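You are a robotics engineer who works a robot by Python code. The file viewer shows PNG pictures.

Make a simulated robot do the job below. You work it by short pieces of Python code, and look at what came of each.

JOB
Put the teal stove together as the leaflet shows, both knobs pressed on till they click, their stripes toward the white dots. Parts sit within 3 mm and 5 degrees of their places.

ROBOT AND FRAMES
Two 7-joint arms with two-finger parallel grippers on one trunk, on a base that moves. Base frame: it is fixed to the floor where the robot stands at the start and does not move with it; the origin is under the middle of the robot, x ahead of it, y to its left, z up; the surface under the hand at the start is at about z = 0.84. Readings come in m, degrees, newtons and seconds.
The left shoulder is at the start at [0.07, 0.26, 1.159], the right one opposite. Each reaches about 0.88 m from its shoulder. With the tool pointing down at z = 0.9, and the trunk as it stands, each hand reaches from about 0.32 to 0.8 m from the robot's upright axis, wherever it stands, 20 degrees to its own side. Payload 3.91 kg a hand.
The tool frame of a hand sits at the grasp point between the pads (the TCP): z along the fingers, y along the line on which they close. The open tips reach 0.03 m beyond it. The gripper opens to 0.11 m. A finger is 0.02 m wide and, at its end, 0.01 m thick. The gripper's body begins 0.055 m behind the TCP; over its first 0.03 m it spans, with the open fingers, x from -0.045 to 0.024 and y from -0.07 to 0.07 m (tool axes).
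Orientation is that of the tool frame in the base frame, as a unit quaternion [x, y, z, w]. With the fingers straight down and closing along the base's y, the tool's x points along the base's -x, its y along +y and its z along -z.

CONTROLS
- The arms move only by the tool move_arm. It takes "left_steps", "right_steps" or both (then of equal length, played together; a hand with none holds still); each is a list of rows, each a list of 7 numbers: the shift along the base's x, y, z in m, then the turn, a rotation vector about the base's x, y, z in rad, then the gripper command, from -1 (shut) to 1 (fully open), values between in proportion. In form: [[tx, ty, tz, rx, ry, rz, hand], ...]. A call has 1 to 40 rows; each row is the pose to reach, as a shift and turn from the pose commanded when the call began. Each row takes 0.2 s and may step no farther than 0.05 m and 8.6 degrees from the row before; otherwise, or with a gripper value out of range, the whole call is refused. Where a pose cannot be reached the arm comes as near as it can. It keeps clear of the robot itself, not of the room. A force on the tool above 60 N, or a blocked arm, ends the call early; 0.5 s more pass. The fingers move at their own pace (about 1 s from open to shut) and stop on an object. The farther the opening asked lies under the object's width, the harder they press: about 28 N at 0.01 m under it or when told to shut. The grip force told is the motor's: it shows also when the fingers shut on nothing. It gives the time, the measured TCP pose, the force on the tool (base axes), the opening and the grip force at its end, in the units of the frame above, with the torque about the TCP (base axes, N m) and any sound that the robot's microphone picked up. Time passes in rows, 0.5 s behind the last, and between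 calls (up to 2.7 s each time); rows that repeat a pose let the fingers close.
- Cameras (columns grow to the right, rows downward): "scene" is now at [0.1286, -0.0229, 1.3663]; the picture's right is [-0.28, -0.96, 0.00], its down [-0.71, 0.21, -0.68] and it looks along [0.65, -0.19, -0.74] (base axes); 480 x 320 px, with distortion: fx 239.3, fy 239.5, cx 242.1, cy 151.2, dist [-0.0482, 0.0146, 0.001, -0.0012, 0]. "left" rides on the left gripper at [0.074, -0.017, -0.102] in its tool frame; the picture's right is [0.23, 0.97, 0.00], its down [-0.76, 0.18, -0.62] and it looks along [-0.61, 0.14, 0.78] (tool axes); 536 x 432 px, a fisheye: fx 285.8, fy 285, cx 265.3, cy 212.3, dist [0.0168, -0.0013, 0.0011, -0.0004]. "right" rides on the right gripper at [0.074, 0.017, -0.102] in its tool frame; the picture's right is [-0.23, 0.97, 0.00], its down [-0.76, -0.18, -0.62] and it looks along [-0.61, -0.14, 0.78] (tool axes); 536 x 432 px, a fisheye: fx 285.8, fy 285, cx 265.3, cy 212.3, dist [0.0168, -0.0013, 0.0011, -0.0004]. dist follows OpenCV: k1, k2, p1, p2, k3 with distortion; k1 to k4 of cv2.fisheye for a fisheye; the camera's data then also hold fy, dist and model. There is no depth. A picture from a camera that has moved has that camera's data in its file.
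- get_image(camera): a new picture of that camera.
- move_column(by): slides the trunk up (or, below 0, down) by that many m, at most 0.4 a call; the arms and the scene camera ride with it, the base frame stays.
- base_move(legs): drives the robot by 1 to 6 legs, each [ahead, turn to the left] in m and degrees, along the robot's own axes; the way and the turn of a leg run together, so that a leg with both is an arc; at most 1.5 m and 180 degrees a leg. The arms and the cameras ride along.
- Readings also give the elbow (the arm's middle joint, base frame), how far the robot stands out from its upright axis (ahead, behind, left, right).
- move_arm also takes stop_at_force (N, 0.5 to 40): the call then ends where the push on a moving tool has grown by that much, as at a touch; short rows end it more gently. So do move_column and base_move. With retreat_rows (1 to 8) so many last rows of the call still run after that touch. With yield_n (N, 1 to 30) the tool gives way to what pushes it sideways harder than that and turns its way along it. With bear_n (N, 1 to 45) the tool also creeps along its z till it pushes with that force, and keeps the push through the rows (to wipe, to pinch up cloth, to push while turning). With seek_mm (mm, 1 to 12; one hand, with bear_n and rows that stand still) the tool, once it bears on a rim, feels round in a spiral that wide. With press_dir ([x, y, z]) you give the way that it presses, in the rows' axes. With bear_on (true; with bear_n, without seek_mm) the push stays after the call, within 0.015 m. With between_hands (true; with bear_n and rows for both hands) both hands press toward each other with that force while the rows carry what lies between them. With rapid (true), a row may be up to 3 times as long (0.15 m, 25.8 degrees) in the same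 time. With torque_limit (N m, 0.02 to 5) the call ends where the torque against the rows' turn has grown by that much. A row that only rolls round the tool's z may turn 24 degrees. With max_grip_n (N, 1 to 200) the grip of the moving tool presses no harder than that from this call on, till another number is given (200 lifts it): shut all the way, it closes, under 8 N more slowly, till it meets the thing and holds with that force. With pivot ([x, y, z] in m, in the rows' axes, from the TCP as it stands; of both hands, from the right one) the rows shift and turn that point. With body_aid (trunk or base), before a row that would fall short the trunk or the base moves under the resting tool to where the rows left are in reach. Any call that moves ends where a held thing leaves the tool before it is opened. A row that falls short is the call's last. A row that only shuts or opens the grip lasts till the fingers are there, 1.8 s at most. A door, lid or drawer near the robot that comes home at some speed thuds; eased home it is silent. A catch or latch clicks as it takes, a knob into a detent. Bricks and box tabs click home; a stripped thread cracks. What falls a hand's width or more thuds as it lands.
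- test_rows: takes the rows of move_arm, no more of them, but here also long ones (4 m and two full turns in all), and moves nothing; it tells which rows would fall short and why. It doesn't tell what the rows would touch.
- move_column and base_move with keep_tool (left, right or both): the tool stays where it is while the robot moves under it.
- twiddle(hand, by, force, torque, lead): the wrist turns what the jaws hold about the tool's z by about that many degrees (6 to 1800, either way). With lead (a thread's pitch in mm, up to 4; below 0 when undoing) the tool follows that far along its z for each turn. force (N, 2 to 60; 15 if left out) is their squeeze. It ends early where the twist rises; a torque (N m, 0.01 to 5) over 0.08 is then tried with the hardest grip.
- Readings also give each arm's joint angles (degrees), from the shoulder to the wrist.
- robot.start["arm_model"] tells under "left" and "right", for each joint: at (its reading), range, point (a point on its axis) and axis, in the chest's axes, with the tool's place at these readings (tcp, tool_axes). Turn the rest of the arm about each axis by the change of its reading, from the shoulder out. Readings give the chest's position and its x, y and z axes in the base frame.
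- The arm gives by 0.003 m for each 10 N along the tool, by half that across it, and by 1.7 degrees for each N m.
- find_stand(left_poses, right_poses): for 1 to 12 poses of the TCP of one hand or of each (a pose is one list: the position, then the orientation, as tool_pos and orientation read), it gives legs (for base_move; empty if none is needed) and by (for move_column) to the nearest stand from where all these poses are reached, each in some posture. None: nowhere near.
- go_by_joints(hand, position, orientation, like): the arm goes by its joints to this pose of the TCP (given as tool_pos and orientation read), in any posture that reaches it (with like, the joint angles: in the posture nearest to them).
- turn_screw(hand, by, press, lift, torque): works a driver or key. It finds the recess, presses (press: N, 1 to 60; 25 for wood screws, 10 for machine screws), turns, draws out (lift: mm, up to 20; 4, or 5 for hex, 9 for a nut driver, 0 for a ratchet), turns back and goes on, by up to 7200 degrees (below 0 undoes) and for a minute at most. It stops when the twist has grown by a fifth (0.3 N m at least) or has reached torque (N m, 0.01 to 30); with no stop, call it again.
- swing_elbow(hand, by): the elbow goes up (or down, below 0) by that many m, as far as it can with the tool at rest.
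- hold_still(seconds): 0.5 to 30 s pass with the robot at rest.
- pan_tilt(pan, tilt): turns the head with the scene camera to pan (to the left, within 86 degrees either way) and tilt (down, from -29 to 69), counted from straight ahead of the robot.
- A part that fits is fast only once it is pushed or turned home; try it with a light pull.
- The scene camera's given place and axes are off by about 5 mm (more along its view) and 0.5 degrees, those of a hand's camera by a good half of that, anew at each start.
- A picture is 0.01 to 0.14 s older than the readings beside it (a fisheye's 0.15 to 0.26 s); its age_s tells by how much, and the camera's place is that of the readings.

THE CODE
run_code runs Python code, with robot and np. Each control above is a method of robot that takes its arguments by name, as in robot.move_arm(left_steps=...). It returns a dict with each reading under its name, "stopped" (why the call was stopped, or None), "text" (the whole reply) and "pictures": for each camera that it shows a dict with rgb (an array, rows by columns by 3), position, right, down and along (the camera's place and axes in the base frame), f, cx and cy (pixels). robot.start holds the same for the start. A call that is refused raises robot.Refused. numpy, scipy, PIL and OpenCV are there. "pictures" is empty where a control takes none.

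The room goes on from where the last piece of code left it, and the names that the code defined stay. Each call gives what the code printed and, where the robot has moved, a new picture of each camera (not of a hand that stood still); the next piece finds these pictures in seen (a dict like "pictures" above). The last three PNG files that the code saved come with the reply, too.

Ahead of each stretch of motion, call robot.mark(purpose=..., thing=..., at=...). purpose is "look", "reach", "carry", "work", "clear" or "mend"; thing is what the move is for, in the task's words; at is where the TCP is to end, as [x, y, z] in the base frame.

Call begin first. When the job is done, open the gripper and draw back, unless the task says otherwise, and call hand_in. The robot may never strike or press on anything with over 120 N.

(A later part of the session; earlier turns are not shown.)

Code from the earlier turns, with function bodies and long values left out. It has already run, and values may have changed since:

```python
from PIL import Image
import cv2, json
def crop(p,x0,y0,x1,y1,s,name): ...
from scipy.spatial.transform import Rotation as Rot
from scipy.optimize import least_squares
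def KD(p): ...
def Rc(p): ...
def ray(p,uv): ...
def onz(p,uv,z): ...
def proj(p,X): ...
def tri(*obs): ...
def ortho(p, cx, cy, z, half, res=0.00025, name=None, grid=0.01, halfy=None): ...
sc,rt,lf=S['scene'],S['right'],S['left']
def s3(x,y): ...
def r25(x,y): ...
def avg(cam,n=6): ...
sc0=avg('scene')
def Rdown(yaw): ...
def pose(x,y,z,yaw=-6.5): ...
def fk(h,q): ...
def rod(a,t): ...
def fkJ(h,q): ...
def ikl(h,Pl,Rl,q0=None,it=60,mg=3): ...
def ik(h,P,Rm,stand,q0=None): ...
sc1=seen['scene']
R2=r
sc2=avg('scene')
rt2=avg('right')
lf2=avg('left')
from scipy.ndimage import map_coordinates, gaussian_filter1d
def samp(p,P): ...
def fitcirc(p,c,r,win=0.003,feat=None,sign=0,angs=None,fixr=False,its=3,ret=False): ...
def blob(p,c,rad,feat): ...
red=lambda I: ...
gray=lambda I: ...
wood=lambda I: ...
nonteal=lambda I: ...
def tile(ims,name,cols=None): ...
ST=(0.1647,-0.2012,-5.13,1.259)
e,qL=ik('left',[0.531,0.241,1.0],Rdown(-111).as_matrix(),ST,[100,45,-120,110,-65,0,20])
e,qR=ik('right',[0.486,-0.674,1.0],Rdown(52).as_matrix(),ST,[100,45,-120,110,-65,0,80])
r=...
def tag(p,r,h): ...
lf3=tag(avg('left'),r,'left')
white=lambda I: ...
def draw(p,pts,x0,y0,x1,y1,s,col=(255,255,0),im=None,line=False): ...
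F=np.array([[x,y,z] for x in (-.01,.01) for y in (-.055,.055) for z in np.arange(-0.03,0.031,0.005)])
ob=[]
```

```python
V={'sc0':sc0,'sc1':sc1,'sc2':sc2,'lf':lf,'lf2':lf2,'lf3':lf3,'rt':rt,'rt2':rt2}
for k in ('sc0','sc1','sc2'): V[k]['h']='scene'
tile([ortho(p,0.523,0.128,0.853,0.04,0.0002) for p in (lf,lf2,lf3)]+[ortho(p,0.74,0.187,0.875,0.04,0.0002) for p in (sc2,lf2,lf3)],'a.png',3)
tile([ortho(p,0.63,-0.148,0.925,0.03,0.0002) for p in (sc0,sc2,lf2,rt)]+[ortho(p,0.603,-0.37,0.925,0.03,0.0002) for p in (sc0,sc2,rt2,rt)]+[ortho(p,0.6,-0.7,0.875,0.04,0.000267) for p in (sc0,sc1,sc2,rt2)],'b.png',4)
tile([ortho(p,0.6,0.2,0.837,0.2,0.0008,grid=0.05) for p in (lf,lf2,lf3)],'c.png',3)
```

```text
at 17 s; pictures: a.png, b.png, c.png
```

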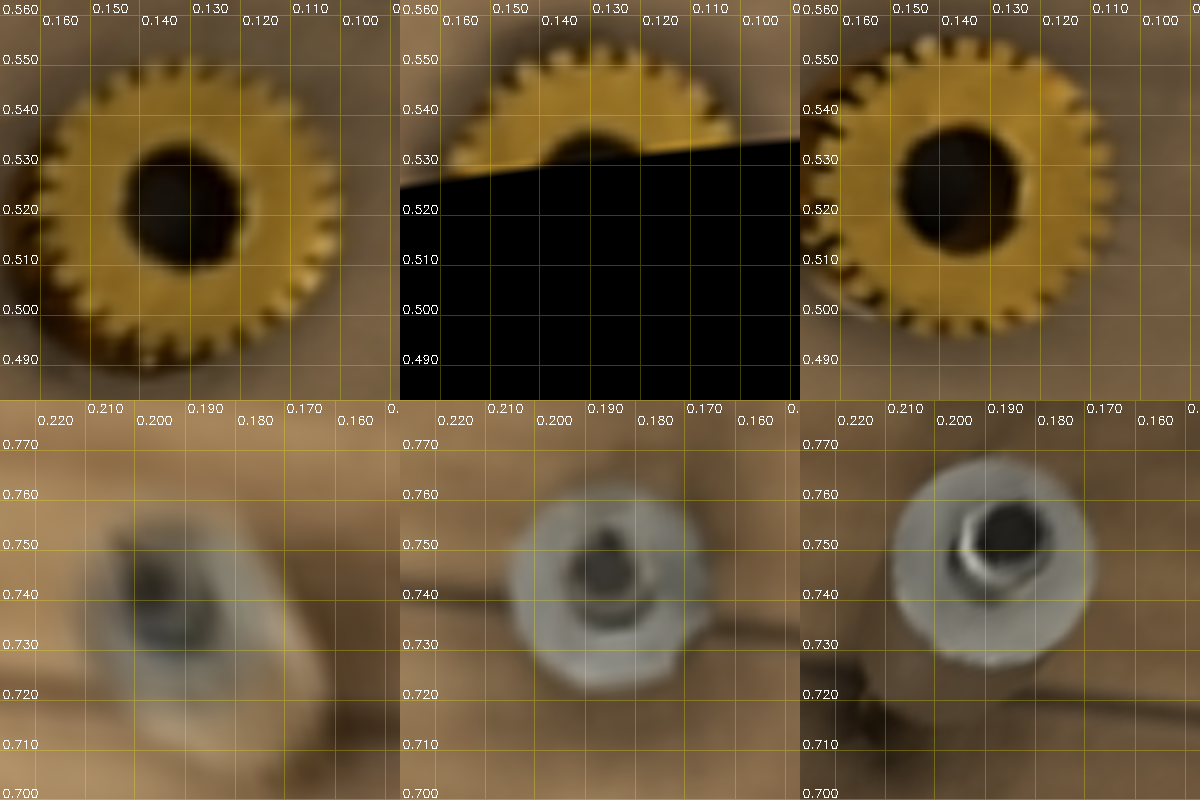

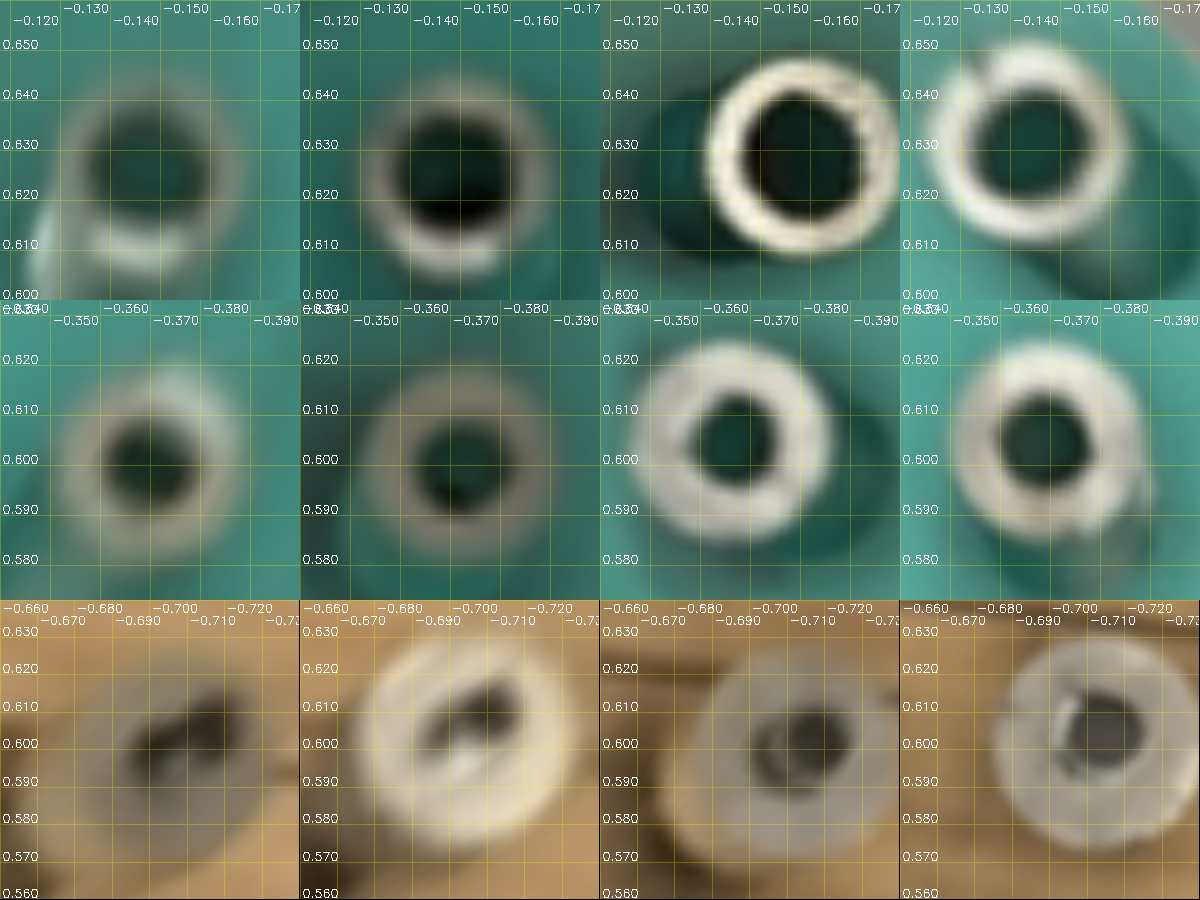

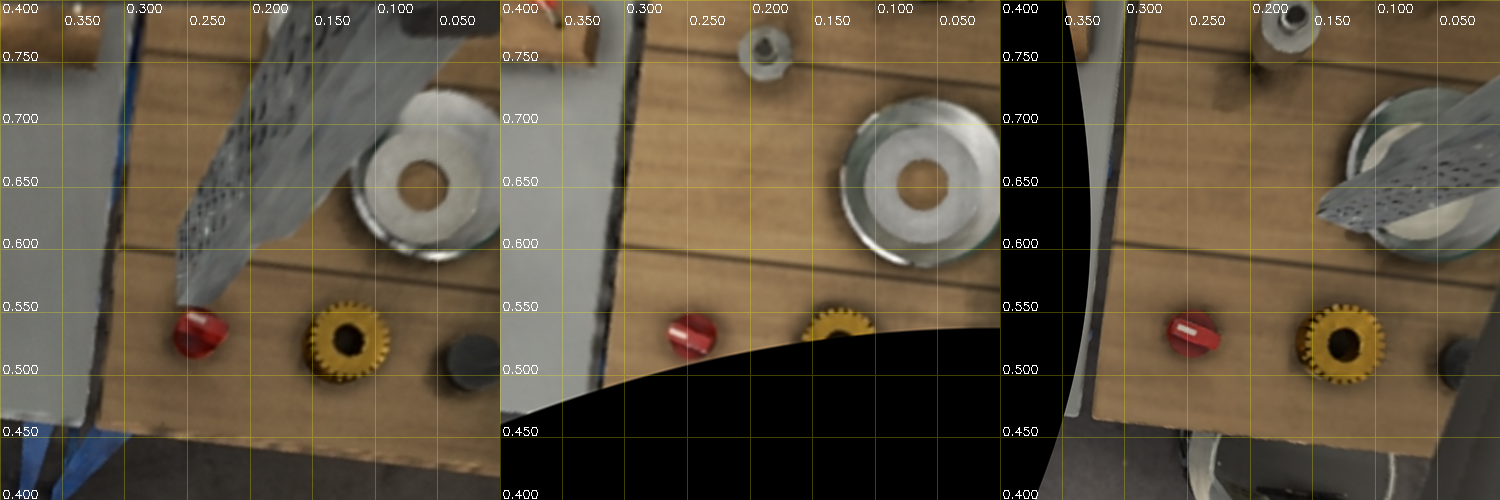

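```python
OBS={}
def addo(n,v,P,s=0.5): OBS[(n,v)]=(proj(V[v],P),s)
stripe=lambda I:(I[...,2]*2-I[...,0]*0.8)
for v,c in (('lf',(0.533,0.253,0.868)),('lf2',(0.535,0.251,0.868)),('lf3',(0.5368,0.2581,0.868)),('sc2',(0.529,0.255,0.865))): addo('stripeL',v,blob(V[v],c,0.011,stripe))
for v,c in (('rt',(0.479,-0.68,0.865)),('rt2',(0.481,-0.681,0.865)),('sc2',(0.478,-0.679,0.865))): addo('stripeR',v,blob(V[v],c,0.010,stripe))
def fc(n,v,c,r,win,feat=None,sign=0,s=0.5,**k):
    f=fitcirc(V[v],c,r,win,feat,sign,**k); print(n,v,*f); addo(n,v,f[0],s)
for v in ('lf','lf2'): fc('bowlL',v,(0.65,0.063,0.84),0.0193,0.004,wood,-1)
for v in ('sc0','sc2'): fc('bowlL',v,(0.644,0.069,0.84),0.0193,0.005,gray,-1)
for v in ('rt','rt2','sc2'): fc('bowlR',v,(0.582,-0.582,0.84),0.0193,0.005,wood,-1)
fc('ringB','lf',(0.522,0.131,0.853),0.012,0.003,gray,1);fc('ringB','lf3',(0.525,0.136,0.853),0.012,0.003,gray,1)
fc('bodyS','lf2',(0.743,0.185,0.875),0.02,0.003,wood,1);fc('bodyS','lf3',(0.748,0.188,0.875),0.02,0.003,wood,1)
for v,c in (('sc0',(0.626,-0.148)),('sc2',(0.625,-0.149)),('lf2',(0.629,-0.158)),('rt',(0.631,-0.144))): fc('tubeL',v,c+(0.925,),0.0125,0.003,red,1)
for v,c in (('sc0',(0.6,-0.37)),('sc2',(0.599,-0.372)),('rt2',(0.605,-0.367)),('rt',(0.605,-0.369))): fc('tubeR',v,c+(0.925,),0.0095,0.003,red,1)
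fc('tubeR','sc1',onz(sc1,(41.5,220.5),0.925),0.0095,0.004,red,1)
for v in ('sc0','sc2','rt','sc1'):
    for n,c in (('dotL',(0.518,-0.192,0.905)),('dotR',(0.5056,-0.3015,0.905))):
        if (v,n)==('sc1','dotL'): continue
        b=blob(V[v],c,0.011,red); print(n,v,b); addo(n,v,b)
fc('capB','rt',(0.43,-0.567,0.845),0.028,0.005,gray,1,0.7);fc('capB','sc0',(0.4285,-0.567,0.845),0.028,0.006,gray,1,0.7);fc('capB','sc2',(0.4285,-0.567,0.845),0.028,0.006,gray,1,0.7);fc('capB','sc1',onz(sc1,(153,197),0.845),0.028,0.006,gray,1,0.7)
CAL={h:np.zeros(7) for h in ('scene','left','right')}; PN={}
def corr(p,c=None,n=None):
    c=CAL[p['h']] if c is None else c; R=Rc(p); q=dict(p)
    pos=p['position']+R@c[:3]*1e-3; R=R@Rot.from_rotvec(c[3:6],degrees=True).as_matrix()
    if n is not None: pos=pos+n[:3]*1e-3; R=Rot.from_rotvec(n[3:],degrees=True).as_matrix()@R
    q.update(position=pos,right=R[:,0],down=R[:,1],along=R[:,2],f=p['f']*(1+c[6]/100),fy=p['fy']*(1+c[6]/100)); return q
def C(v): return corr(V[v],None,PN.get(v))
LM={}
def ba(sp=0.4,sr=0.06,verbose=True):
    names=sorted({n for n,v in OBS if sum(1 for k in OBS if k[0]==n)>=2}); views=sorted({v for n,v in OBS if n in names}); hs=['scene','left','right']
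    X0=[tri(*[(corr(V[v]),OBS[(m,v)][0]) for m,v in OBS if m==n])[0]*1000 for n in names]
    per={v:([i for i,n in enumerate(names) if (n,v) in OBS]) for v in views}
    U={v:np.array([OBS[(names[i],v)][0] for i in per[v]]) for v in views};SG={v:np.array([OBS[(names[i],v)][1] for i in per[v]])[:,None] for v in views}
    nv=len(views)
    def f(x,det=False):
        c=x[:21].reshape(3,7);nn=x[21:21+6*nv].reshape(nv,6);X=x[21+6*nv:].reshape(-1,3)/1000;res=[];d={}
        for j,v in enumerate(views):
            e=proj(corr(V[v],c[hs.index(V[v]['h'])],nn[j]),X[per[v]])-U[v];d[v]=e;e=e/SG[v];res.append((e/(1+(e/2.5)**2)**.25).ravel())
        if det:return d
        res.append((c/np.array([[4,4,6,.4,.4,.4,.3],[2,2,3,.25,.25,.25,.3],[2,2,3,.25,.25,.25,.3]])).ravel());res.append((nn/np.array([sp]*3+[sr]*3)).ravel())
        return np.concatenate(res)
    s=least_squares(f,np.r_[np.concatenate([CAL[h] for h in hs]),np.zeros(6*nv),np.ravel(X0)],method='lm',max_nfev=20000)
    sd=np.sqrt(np.diag(np.linalg.inv(s.jac.T@s.jac)))
    for i,h in enumerate(hs): CAL[h]=s.x[7*i:7*i+7]; print(h,CAL[h].round(2),'+-',sd[7*i:7*i+7].round(2))
    for j,v in enumerate(views): PN[v]=s.x[21+6*j:27+6*j]
    for i,n in enumerate(names):
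        LM[n]=s.x[21+6*nv+3*i:][:3]/1000; print(n,LM[n],sd[21+6*nv+3*i:][:3].round(1))
    print('chi2',2*s.cost,'dof',len(s.fun)-len(s.x))
    if verbose:
        for v,e in f(s.x,True).items(): print(v,PN[v].round(2),{names[i]:tuple(float(a) for a in q.round(1)) for i,q in zip(per[v],e) if np.abs(q).max()>0.6})
ba()
```

```text
bowlL lf [0.6491 0.0642 0.84  ] 0.01921 0.34 72
bowlL lf2 [0.6515 0.0625 0.84  ] 0.01948 0.3 72
bowlL sc0 [0.6441 0.0691 0.84  ] 0.01974 0.45 72
bowlL sc2 [0.6449 0.0674 0.84  ] 0.01995 0.35 72
bowlR rt [ 0.5823 -0.5819  0.84  ] 0.01915 0.31 72
bowlR rt2 [ 0.5839 -0.5818  0.84  ] 0.01925 0.29 72
bowlR sc2 [ 0.5796 -0.5809  0.84  ] 0.01911 0.56 72
ringB lf [0.5214 0.1313 0.853 ] 0.01221 0.39 72
ringB lf3 [0.5248 0.1358 0.853 ] 0.01284 0.28 72
bodyS lf2 [0.7426 0.185  0.875 ] 0.02089 0.39 72
bodyS lf3 [0.7474 0.1885 0.875 ] 0.02107 0.19 72
tubeL sc0 [ 0.6249 -0.1472  0.925 ] 0.01165 0.57 71
tubeL sc2 [ 0.6251 -0.149   0.925 ] 0.01189 0.48 72
tubeL lf2 [ 0.6283 -0.1584  0.925 ] 0.01239 0.46 72
tubeL rt [ 0.6308 -0.1441  0.925 ] 0.01143 0.39 72
tubeR sc0 [ 0.5994 -0.3703  0.925 ] 0.00907 0.37 72
tubeR sc2 [ 0.5998 -0.3723  0.925 ] 0.00939 0.28 70
tubeR rt2 [ 0.6045 -0.3671  0.925 ] 0.00872 0.53 72
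tubeR rt [ 0.6046 -0.3691  0.925 ] 0.00922 0.35 72
tubeR sc1 [ 0.6041 -0.3658  0.925 ] 0.00824 0.56 72
dotL sc0 [ 0.5158 -0.1931  0.905 ]
dotR sc0 [ 0.5032 -0.3015  0.905 ]
dotL sc2 [ 0.5153 -0.1945  0.905 ]
dotR sc2 [ 0.503  -0.3041  0.905 ]
dotL rt [ 0.5203 -0.1897  0.905 ]
dotR rt [ 0.5074 -0.3001  0.905 ]
dotR sc1 [ 0.5079 -0.297   0.905 ]
capB rt [ 0.4286 -0.5672  0.845 ] 0.03144 0.72 63
capB sc0 [ 0.4261 -0.5653  0.845 ] 0.03153 0.69 72
capB sc2 [ 0.4262 -0.5697  0.845 ] 0.03136 0.62 69
capB sc1 [ 0.4301 -0.5614  0.845 ] 0.03168 1.02 72
scene [-1.25 -2.36  2.6   0.24  0.27  0.16  0.02] +- [2.44 2.74 2.41 0.24 0.19 0.11 0.28]
left [ 0.9  -0.12  0.73 -0.19 -0.04  0.27  0.15] +- [1.28 1.48 2.05 0.19 0.18 0.16 0.27]
right [-1.81  0.69  1.58 -0.04 -0.06 -0.13  0.03] +- [1.57 1.57 2.18 0.2  0.19 0.13 0.28]
bodyS [0.7447 0.1876 0.8779] [1.5 1.2 2.9]
bowlL [0.6525 0.065  0.8386] [1.3 1.1 2.8]
bowlR [ 0.5847 -0.5851  0.8381] [2.  1.8 3.1]
capB [ 0.4299 -0.5698  0.8465] [1.8 2.5 4. ]
dotL [ 0.5195 -0.1959  0.9082] [1.6 1.5 2.8]
dotR [ 0.5073 -0.3045  0.9076] [1.5 1.3 2.6]
ringB [0.5248 0.1283 0.8445] [0.9 2.2 3.7]
stripeL [0.5378 0.2556 0.8624] [0.8 0.7 2.7]
stripeR [ 0.4816 -0.6944  0.863 ] [1.8 2.  3. ]
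tubeL [ 0.6282 -0.1513  0.9288] [1.4 1.4 2.5]
tubeR [ 0.6032 -0.3732  0.928 ] [1.6 1.5 2.5]
chi2 54.64341594540088 dof 43
lf [-0.04 -0.17  0.04 -0.03 -0.    0.  ] {'bowlL': (0.2, 1.3), 'stripeL': (-1.3, -6.1)}
lf2 [ 0.06  0.23  0.03  0.05 -0.01 -0.  ] {}
lf3 [-0.02  0.01 -0.08  0.    0.01 -0.01] {}
rt [ 0.12 -0.07 -0.   -0.01 -0.02 -0.01] {}
rt2 [-0.1   0.   -0.   -0.    0.02  0.01] {}
sc0 [ 0.05 -0.05  0.05 -0.02 -0.01 -0.  ] {}
sc1 [-0.02 -0.02 -0.01 -0.    0.   -0.  ] {}
sc2 [-0.05  0.07 -0.02  0.02  0.01 -0.01] {}
at 17 s; pictures: none, as the robot has not moved
```

```python
del OBS[('stripeL','lf')]
from scipy.spatial.transform import Slerp
CMD={'left':[np.array([0.531,0.241,1.0]),Rdown(-111),0.11],'right':[np.array(r['right_tool_pos']),Rot.from_quat(r['right_orientation']),0.11]}
def g2(w): return float(np.clip(w/0.055-1,-1,1))
def plan(h,wps,step=0.042,rstep=7.5,ease=True,blend=0.03,minrows=2):
    # wps: list of (pos, Rot or None, width or None); corners are rounded, start and end eased
    P=[CMD[h][0]];Q=[CMD[h][1]];W=[CMD[h][2]]
    for w in wps:
        P.append(np.array(w[0],float));Q.append(w[1] if len(w)>1 and w[1] is not None else Q[-1]);W.append(w[2] if len(w)>2 and w[2] is not None else W[-1])
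    P=np.array(P);L=np.r_[0,np.cumsum([max(np.linalg.norm(P[i+1]-P[i])/step,np.degrees((Q[i+1]*Q[i].inv()).magnitude())/rstep,1e-3) for i in range(len(P)-1)])]
    sl=Slerp(L,Rot.concatenate(Q));T=L[-1]
    if ease:
        n=max(minrows,int(np.ceil(T+1.5)) if T>1 else int(np.ceil(2.6*np.sqrt(T))))
        while True:
            k=np.arange(n)+.5;v=np.minimum(1,np.minimum(k/1.5,(n-k)/2.0));s=np.cumsum(v)/v.sum()*T
            if np.diff(np.r_[0,s]).max()<=1.05:break
            n+=1
    else: n=max(minrows,int(np.ceil(T)));s=np.arange(1,n+1)/n*T
    rows=[]
    for si in np.clip(s,0,T):
        b=min(blend/step,si,T-si);ss=np.linspace(si-b,si+b,9)
        p=np.array([np.interp(ss,L,P[:,j]).mean() for j in range(3)])
        rows.append([float(a) for a in np.r_[p-P[0],(sl(si)*Q[0].inv()).as_rotvec(),g2(np.interp(si,L,W))]])
    return rows,[P[-1],Q[-1],W[-1]]
def yawof(R): 
    M=R.as_matrix() if hasattr(R,'as_matrix') else R
    return np.degrees(np.arctan2(-M[0,1],M[1,1]))
def brief(r,h):
    R=Rot.from_quat(r[h+'_orientation'])
    print(h,'t',r['t'],'pos',r[h+'_tool_pos'],'yaw %.1f'%yawof(R),'z',R.as_matrix()[:,2].round(3),'F',r[h+'_ft_force'],'T',r[h+'_torque'],'w',r[h+'_gripper_width'],'g',r[h+'_gripper_force'],'q',r[h+'_joint angles'],'stopped:',r['stopped'])
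    skip=('t:','left_','right_','trunk travel','robot x','stands out','chest','head pan')
    for l in r['text'].split('\n'):
        if not l.startswith(skip) or 'mean' in l: print('   >',l)
def mv(h,wps,hold=0,step=0.042,rstep=7.5,ease=True,blend=0.03,minrows=2,test=True,sync=False,**kw):
    global r
    rows,end=plan(h,wps,step,rstep,ease,blend,minrows); rows+= [rows[-1]]*hold
    if test:
        t=robot.test_rows(**{h+'_steps':rows})
        if test=='only': print(len(rows),t['text']);return t
        if not OKT(t): print('TEST:',t['text']); raise RuntimeError('rows fall short')
    r=robot.move_arm(**{h+'_steps':rows},**kw)
    CMD[h]=end
    if r['stopped'] or sync or 'bear_n' in kw or 'yield_n' in kw: CMD[h][0]=np.array(r[h+'_tool_pos'])
    brief(r,h);return r
def snap(h,name,n=3):
    p=avg(h,n)
    if h=='scene': p['h']='scene'
    else: tag(p,r,h); p['cp']=CMD[h][0].copy();p['cR']=CMD[h][1].as_matrix()
    V[name]=p;return p
t=mv('left',[([0.5345,0.248,0.915],None,0.036)],test='only');print({k:v for k,v in t.items() if k!='text'})
mv('left',[([0.5345,0.248,0.915],None,0.036)],test=False,minrows=5)
p=snap('left','lf4')
print( p['tR'].T@(p['position']-p['tp']), p['cR'].T@(p['position']-p['cp']))
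tile([ortho(corr(p),0.5345,0.248,z,0.03,0.0001,grid=0.005) for z in (0.863,0.847)],'a.png')
F=np.array([[x,y,z] for x in (-.01,.01) for y in (-p['w']/2,p['w']/2) for z in np.arange(-0.03,0.031,0.005)])
Image.fromarray(draw(p,F@p['tR'].T+p['tp'],150,70,380,290,5)).save('b.png')
```

```text
4 every row is in reach
{'stopped': None, 'every row is in reach': '', 'pictures': {}}
left t 19.0 pos [0.5343, 0.249, 0.9145] yaw -111.0 z [ 0.002 -0.003 -1.   ] F [-0.1, -0.1, -0.2] T [0.0, 0.05, 0.03] w 0.0356 g 0.1 q [105.2, 79.1, -127.3, 124.8, -69.6, -10.1, 27.1] stopped: None
   > left joints allow a turn about the tool's z of: [200.0, -140.0]
[ 0.0742 -0.0166 -0.1033] [ 0.0753 -0.0175 -0.1026]
at 19 s; pictures: scene, left, a.png, b.png
```

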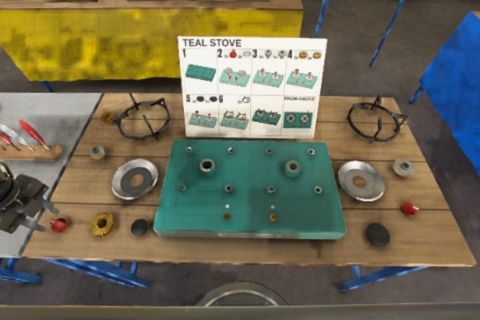

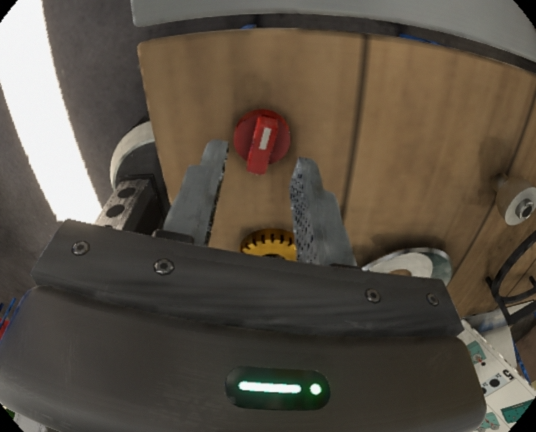

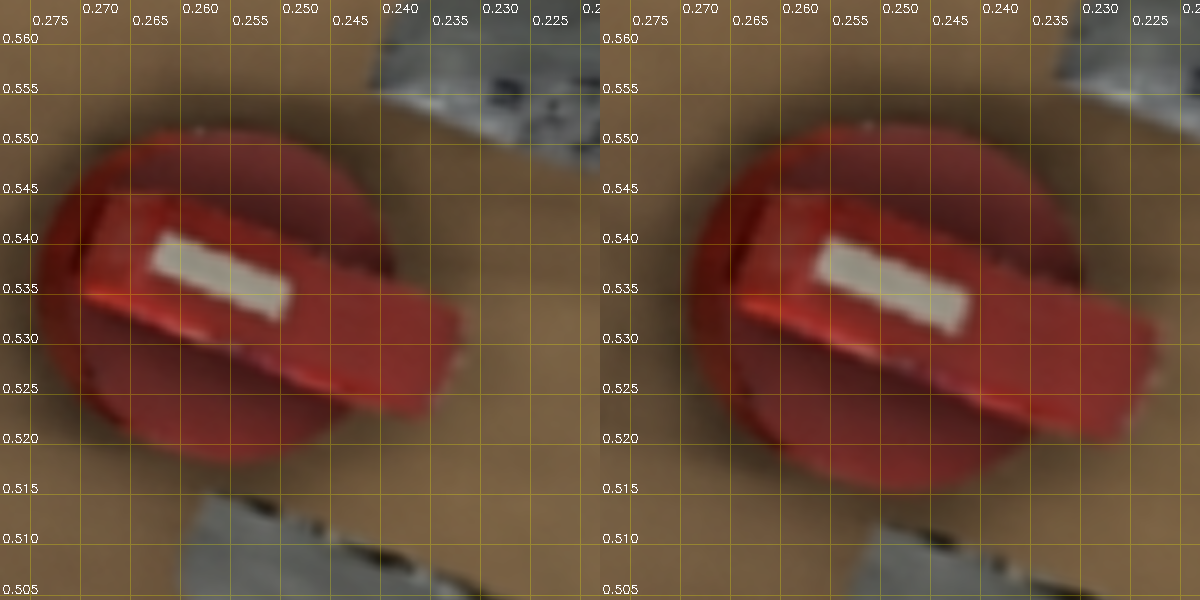

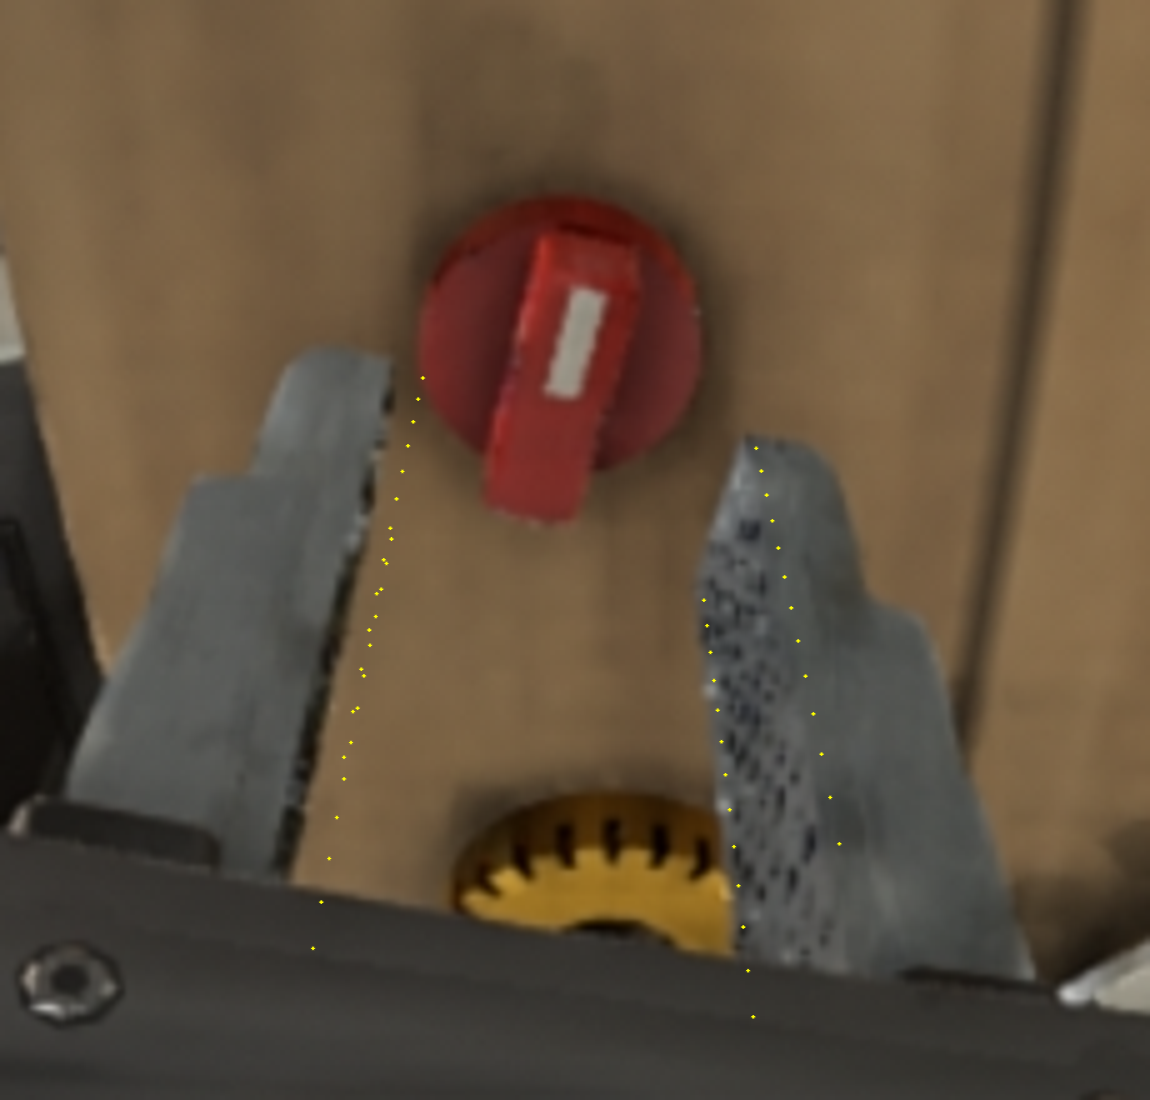

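```python
OKT=lambda t:'every row is in reach' in t['text']
addo('stripeL','lf4',blob(V['lf4'],(0.537,0.256,0.863),0.011,stripe))
FING={'left':[(0.0356,1,-1,(227.8,141.0)),(0.0356,1,1,(298.6,156.8)),(0.0356,-1,1,(289,185.2)),(0.11,1,-1,(158.1,129.1)),(0.11,1,1,(362.3,172)),(0.11,-1,1,(348.3,198.5))],'right':[]}
def mount(h):
    ps=[p for p in V.values() if p['h']==h]
    t=np.mean([p['tR'].T@(p['position']-p['tp']) for p in ps],0);R=Rot.from_matrix([p['tR'].T@Rc(p) for p in ps]).mean().as_matrix()
    q=dict(ps[-1]);q.update(position=t,right=R[:,0],down=R[:,1],along=R[:,2]);return q
def ba(sp=0.5,sr=0.07,verbose=True,show=None):
    names=sorted({n for n,v in OBS if sum(1 for k in OBS if k[0]==n)>=2}); views=sorted({v for n,v in OBS if n in names}); hs=['scene','left','right']
    X0=[tri(*[(corr(V[v]),OBS[(m,v)][0]) for m,v in OBS if m==n])[0]*1000 for n in names]
    per={v:([i for i,n in enumerate(names) if (n,v) in OBS]) for v in views}
    U={v:np.array([OBS[(names[i],v)][0] for i in per[v]]) for v in views};SG={v:np.array([OBS[(names[i],v)][1] for i in per[v]])[:,None] for v in views}
    nv=len(views);MT={h:mount(h) for h in hs[1:]};cache={}
    def f(x,det=False):
        c=x[:21].reshape(3,7);nn=x[21:21+6*nv].reshape(nv,6);X=x[21+6*nv:-3].reshape(-1,3)/1000;res=[];d={};fx=x[-3:]/1000
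        for j,v in enumerate(views):
            cc=c[hs.index(V[v]['h'])];key=np.r_[cc,nn[j],X[per[v]].ravel()].tobytes()
            if cache.get(v,(None,))[0]==key: e=cache[v][1]
            else: e=proj(corr(V[v],cc,nn[j]),X[per[v]])-U[v];cache[v]=(key,e)
            d[v]=e;e=e/SG[v];res.append((e/(1+(e/2.5)**2)**.25).ravel())
        for i,h in ((1,'left'),(2,'right')):
            if FING[h]:
                e=proj(corr(MT[h],c[i]),[[a*(0.01+fx[0]),b*(w/2+fx[1]),0.03+fx[2]] for w,a,b,_ in FING[h]])-np.array([u[3] for u in FING[h]]);res.append(e.ravel()/1.2)
                if det: print('fingers',h,e.round(1).tolist(),fx)
        for a,b in SAMEZ:
            if a in names and b in names: res.append([(X[names.index(a),2]-X[names.index(b),2])/0.0002])
        if det:return d
        res.append((c/np.array([[4,4,6,.4,.4,.4,.2],[2,2,3,.25,.25,.25,.2],[2,2,3,.25,.25,.25,.2]])).ravel());res.append((nn/np.array([sp]*3+[sr]*3)).ravel());res.append(x[-3:]/[1,1.5,1])
        return np.concatenate(res)
    s=least_squares(f,np.r_[np.concatenate([CAL[h] for h in hs]),np.concatenate([PN.get(v,np.zeros(6)) for v in views]),np.ravel(X0),0,0,0],max_nfev=30,x_scale='jac',ftol=1e-5)
    sd=np.sqrt(np.diag(np.linalg.inv(s.jac.T@s.jac)))
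    for i,h in enumerate(hs): CAL[h]=s.x[7*i:7*i+7]; print(h,CAL[h].round(2),'+-',sd[7*i:7*i+7].round(2))
    for j,v in enumerate(views): PN[v]=s.x[21+6*j:27+6*j]
    for i,n in enumerate(names):
        LM[n]=s.x[21+6*nv+3*i:][:3]/1000
        if show is None or n in show: print(n,LM[n],sd[21+6*nv+3*i:][:3].round(1))
    print('chi2',2*s.cost,'dof',len(s.fun)-len(s.x))
    if verbose:
        for v,e in f(s.x,True).items():
            o={names[i]:tuple(float(a) for a in q.round(1)) for i,q in zip(per[v],e) if np.abs(q).max()>0.9}
            if o: print(v,PN[v].round(2),o)
SAMEZ=[('dotL','dotR'),('tubeL','tubeR'),('bowlL','bowlR'),('stripeL','stripeR'),('spL','spR'),('tcL','pl1')]
ba()
tile([ortho(V[v],0.463,0.326,0.835,0.02,0.0001,grid=0.005) for v in ('lf','lf3','lf4')]+[ortho(V[v],0.605,0.31,0.835,0.02,0.0001,grid=0.005) for v in ('lf2','lf3','lf4')],'a.png',3)
```

```text
scene [-0.97 -2.97  2.27  0.28  0.25  0.16  0.  ] +- [2.31 2.7  1.99 0.23 0.16 0.11 0.19]
left [ 1.93  0.67  2.01 -0.18  0.01 -0.04  0.05] +- [0.52 0.72 1.53 0.16 0.15 0.13 0.19]
right [-1.99  1.2   1.93 -0.1  -0.1  -0.1   0.03] +- [1.57 1.53 1.93 0.19 0.18 0.14 0.19]
bodyS [0.7447 0.1881 0.8778] [1.5 1.1 2.3]
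bowlL [0.6544 0.0654 0.8384] [1.2 1.1 2. ]
bowlR [ 0.5857 -0.5859  0.8384] [1.7 1.9 2. ]
capB [ 0.4308 -0.5705  0.847 ] [1.8 2.5 3.8]
dotL [ 0.521  -0.1963  0.9077] [1.4 1.4 2.2]
dotR [ 0.5084 -0.3052  0.9077] [1.4 1.3 2.2]
ringB [0.5259 0.1315 0.8497] [0.8 2.1 3.2]
stripeL [0.5378 0.2547 0.8634] [0.5 0.7 1.7]
stripeR [ 0.4824 -0.6951  0.8634] [1.7 2.  1.7]
tubeL [ 0.6302 -0.1516  0.9282] [1.4 1.4 1.9]
tubeR [ 0.6043 -0.374   0.9282] [1.5 1.5 1.9]
chi2 15.349337876760517 dof 59
fingers left [[0.5, 0.5], [0.0, -0.7], [-0.3, 0.5], [-0.3, 0.3], [-0.2, -0.6], [0.9, -0.1]] [-0.0005  0.0007  0.0001]
at 19 s; pictures: a.png
```

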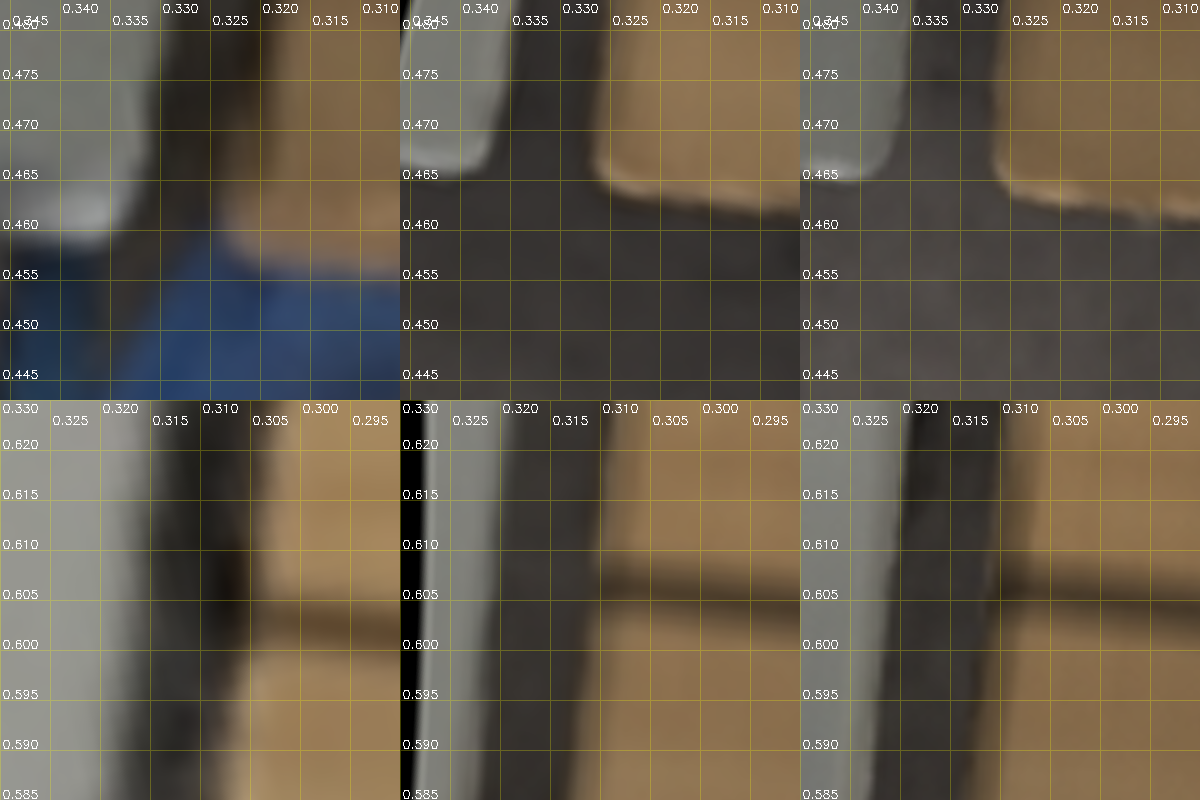

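```python
def c5(x,y): return ((x+.5)/5-.5+150,(y+.5)/5-.5+70)
p=C('lf4')
zt=0.8634
a=onz(p,c5(590,290),zt);b=onz(p,c5(562,397),zt);e=onz(p,c5(531,519),zt);print(a,b,e,np.degrees(np.arctan2(*(a-b)[[1,0]])),np.degrees(np.arctan2(*(a-e)[[1,0]])))
redn=lambda I:(I[...,0]-I[...,1])/(I.sum(-1)+30)*400
for z in (0.845,0.848,0.851):
    print(z,[fitcirc(C(v),(0.5345,0.248,z),0.018,0.003,redn,-1,angs=list(range(160,220,3))+list(range(285,340,3))) for v in ('lf3','lf4')],onz(p,c5(588,232),z))
for z in (0.834,0.836,0.838):
    print(z,[fitcirc(C(v),(0.5345,0.248,z),0.018,0.003,redn,-1,angs=list(range(-15,155,3))) for v in ('lf3','lf4')])
im=Image.fromarray(np.clip(V['lf4']['rgb'].astype(float)*1.7,0,255).astype(np.uint8));crop(np.array(im),222,100,302,180,12,'a.png')
```

```text
[0.5404 0.2612 0.8634] [0.5353 0.248  0.8634] [0.5291 0.2317 0.8634] 68.97635378651947 69.07922779463128
0.845 [(array([0.535, 0.246, 0.845]), np.float64(0.01857), np.float64(0.16), 39), (array([0.5349, 0.2459, 0.845 ]), np.float64(0.01896), np.float64(0.15), 39)] [0.5404 0.2617 0.845 ]
0.848 [(array([0.535 , 0.2469, 0.848 ]), np.float64(0.01838), np.float64(0.18), 39), (array([0.5351, 0.2472, 0.848 ]), np.float64(0.01861), np.float64(0.12), 39)] [0.5405 0.2628 0.848 ]
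0.851 [(array([0.5352, 0.2477, 0.851 ]), np.float64(0.01817), np.float64(0.16), 39), (array([0.5353, 0.2486, 0.851 ]), np.float64(0.01828), np.float64(0.12), 39)] [0.5406 0.2638 0.851 ]
0.834 [(array([0.5341, 0.2437, 0.834 ]), np.float64(0.0191), np.float64(0.25), 57), (array([0.5345, 0.2444, 0.834 ]), np.float64(0.01898), np.float64(0.13), 57)]
0.836 [(array([0.5343, 0.2446, 0.836 ]), np.float64(0.01882), np.float64(0.34), 57), (array([0.5346, 0.2452, 0.836 ]), np.float64(0.01877), np.float64(0.13), 57)]
0.838 [(array([0.5345, 0.2454, 0.838 ]), np.float64(0.01851), np.float64(0.33), 57), (array([0.5348, 0.2461, 0.838 ]), np.float64(0.01857), np.float64(0.13), 57)]
at 19 s; pictures: a.png
```

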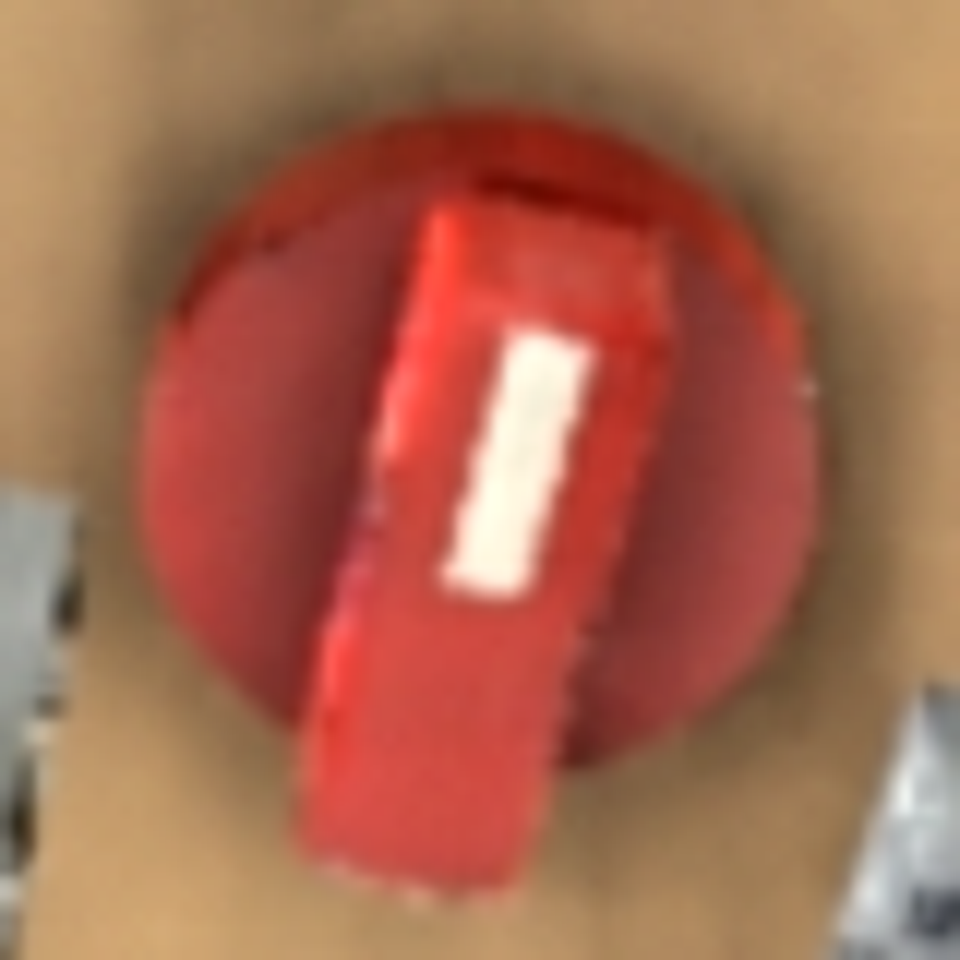

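```python
def grip(h,w,n=None,**kw):
    global r
    if n is not None: kw['max_grip_n']=n
    r=robot.move_arm(**{h+'_steps':[[0,0,0,0,0,0,g2(w)]]},**kw);CMD[h][2]=w;brief(r,h);return r
robot.mark(purpose="reach",thing="left knob",at=[0.535,0.2465,0.8795])
mv('left',[([0.535,0.2463,0.8795],None,0.028)],step=0.02)
grip('left',0.0)
p=snap('left','lf5')
print( p['tR'].T@(p['position']-p['tp']), p['cR'].T@(p['position']-p['cp']))
crop(p,180,110,350,280,6,'a.png')
```

```text
left t 20.2 pos [0.5366, 0.2458, 0.8815] yaw -111.0 z [ 0.  0. -1.] F [1.1, 1.6, 3.2] T [0.06, 0.05, -0.02] w 0.0284 g 0.2 q [95.4, 77.0, -124.3, 121.4, -64.0, -13.6, 25.0] stopped: None
   > left joints allow a turn about the tool's z of: [190.0, -140.0]
left t 20.9 pos [0.5356, 0.2453, 0.881] yaw -111.0 z [ 0.  0. -1.] F [-1.0, -1.1, 6.8] T [0.0, 0.04, 0.01] w 0.0108 g 28.2 q [95.4, 77.1, -124.3, 121.6, -64.1, -13.6, 25.1] stopped: None
   > left_mean force: [-0.29, 0.82, 6.71]
   > right_mean force: [0.03, -0.21, -0.01]
   > left joints allow a turn about the tool's z of: [190.0, -140.0]
[ 0.0745 -0.0176 -0.1022] [ 0.0738 -0.0167 -0.1037]
at 21 s; pictures: scene, left, a.png
```

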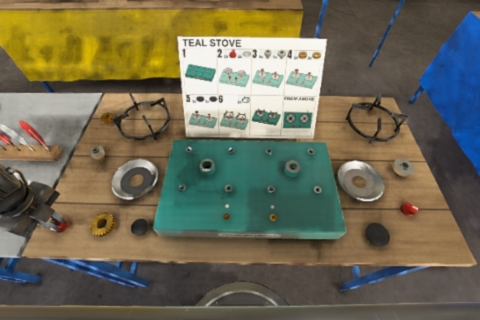

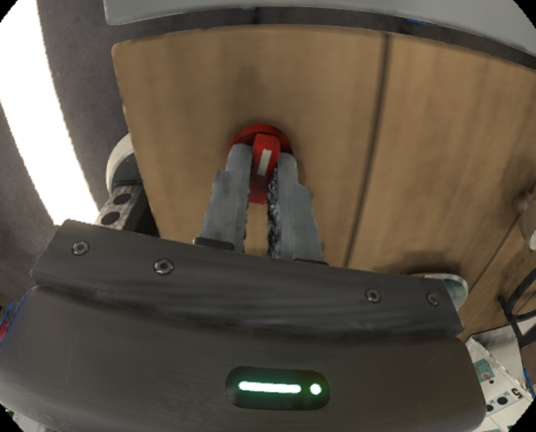

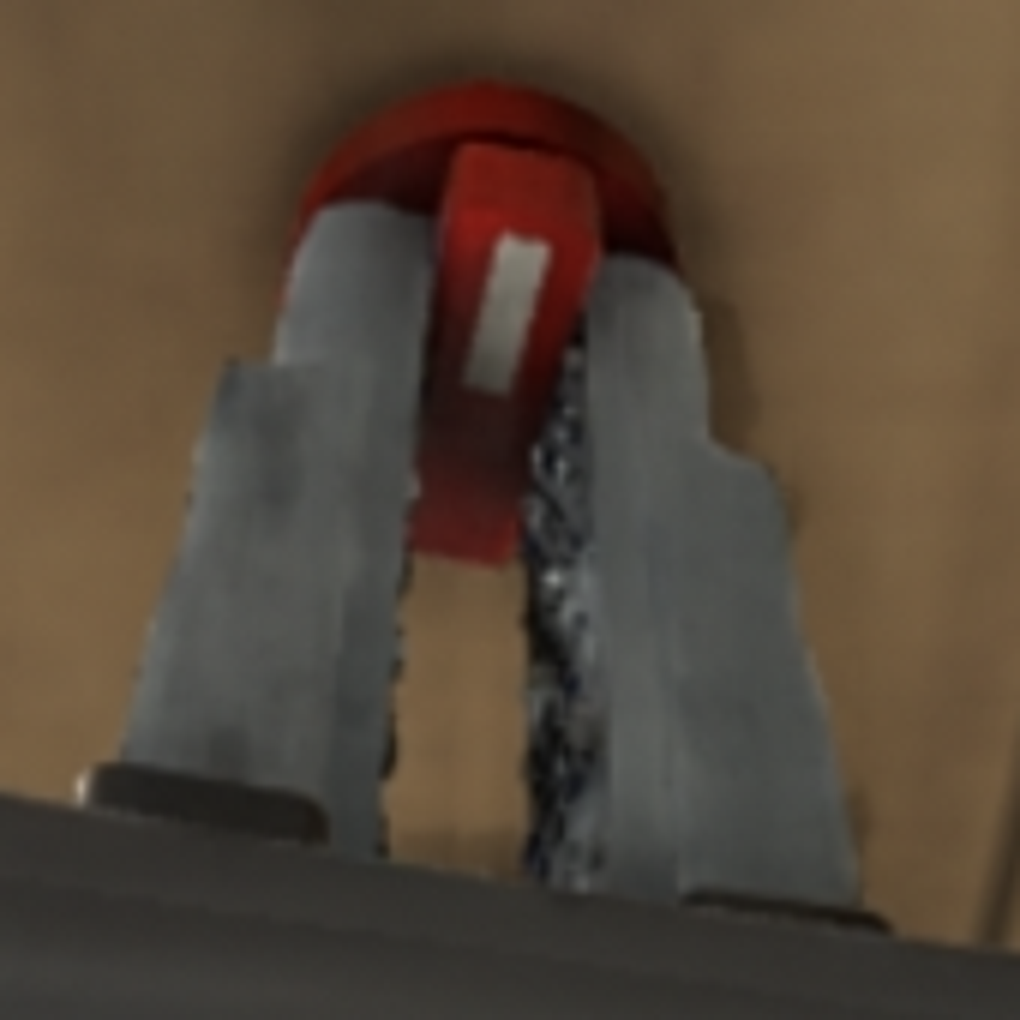

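```python
robot.mark(purpose="carry",thing="left knob",at=[0.493,-0.193,0.96])
mv('left',[([0.545,0.225,0.96],Rdown(-114)),([0.56,0.05,1.02],Rdown(-145)),([0.492,-0.175,1.01],Rdown(-186.5))])
p=snap('left','lf6'); snap('scene','sc3')
print( p['tR'].T@(p['position']-p['tp']), p['cR'].T@(p['position']-p['cp']))
crop(p,170,20,370,220,5,'a.png')
```

```text
left t 24.2 pos [0.494, -0.176, 1.0101] yaw 173.6 z [-0.    -0.002 -1.   ] F [0.2, 0.5, -0.3] T [-0.04, -0.02, 0.02] w 0.0108 g 27.9 q [106.6, 2.4, -104.2, 133.7, -68.7, 3.0, 38.5] stopped: None
   > left joints allow a turn about the tool's z of: [210.0, -130.0]
[ 0.0746 -0.0168 -0.1024] [ 0.0766 -0.0164 -0.1025]
at 24 s; pictures: scene, left, a.png
```

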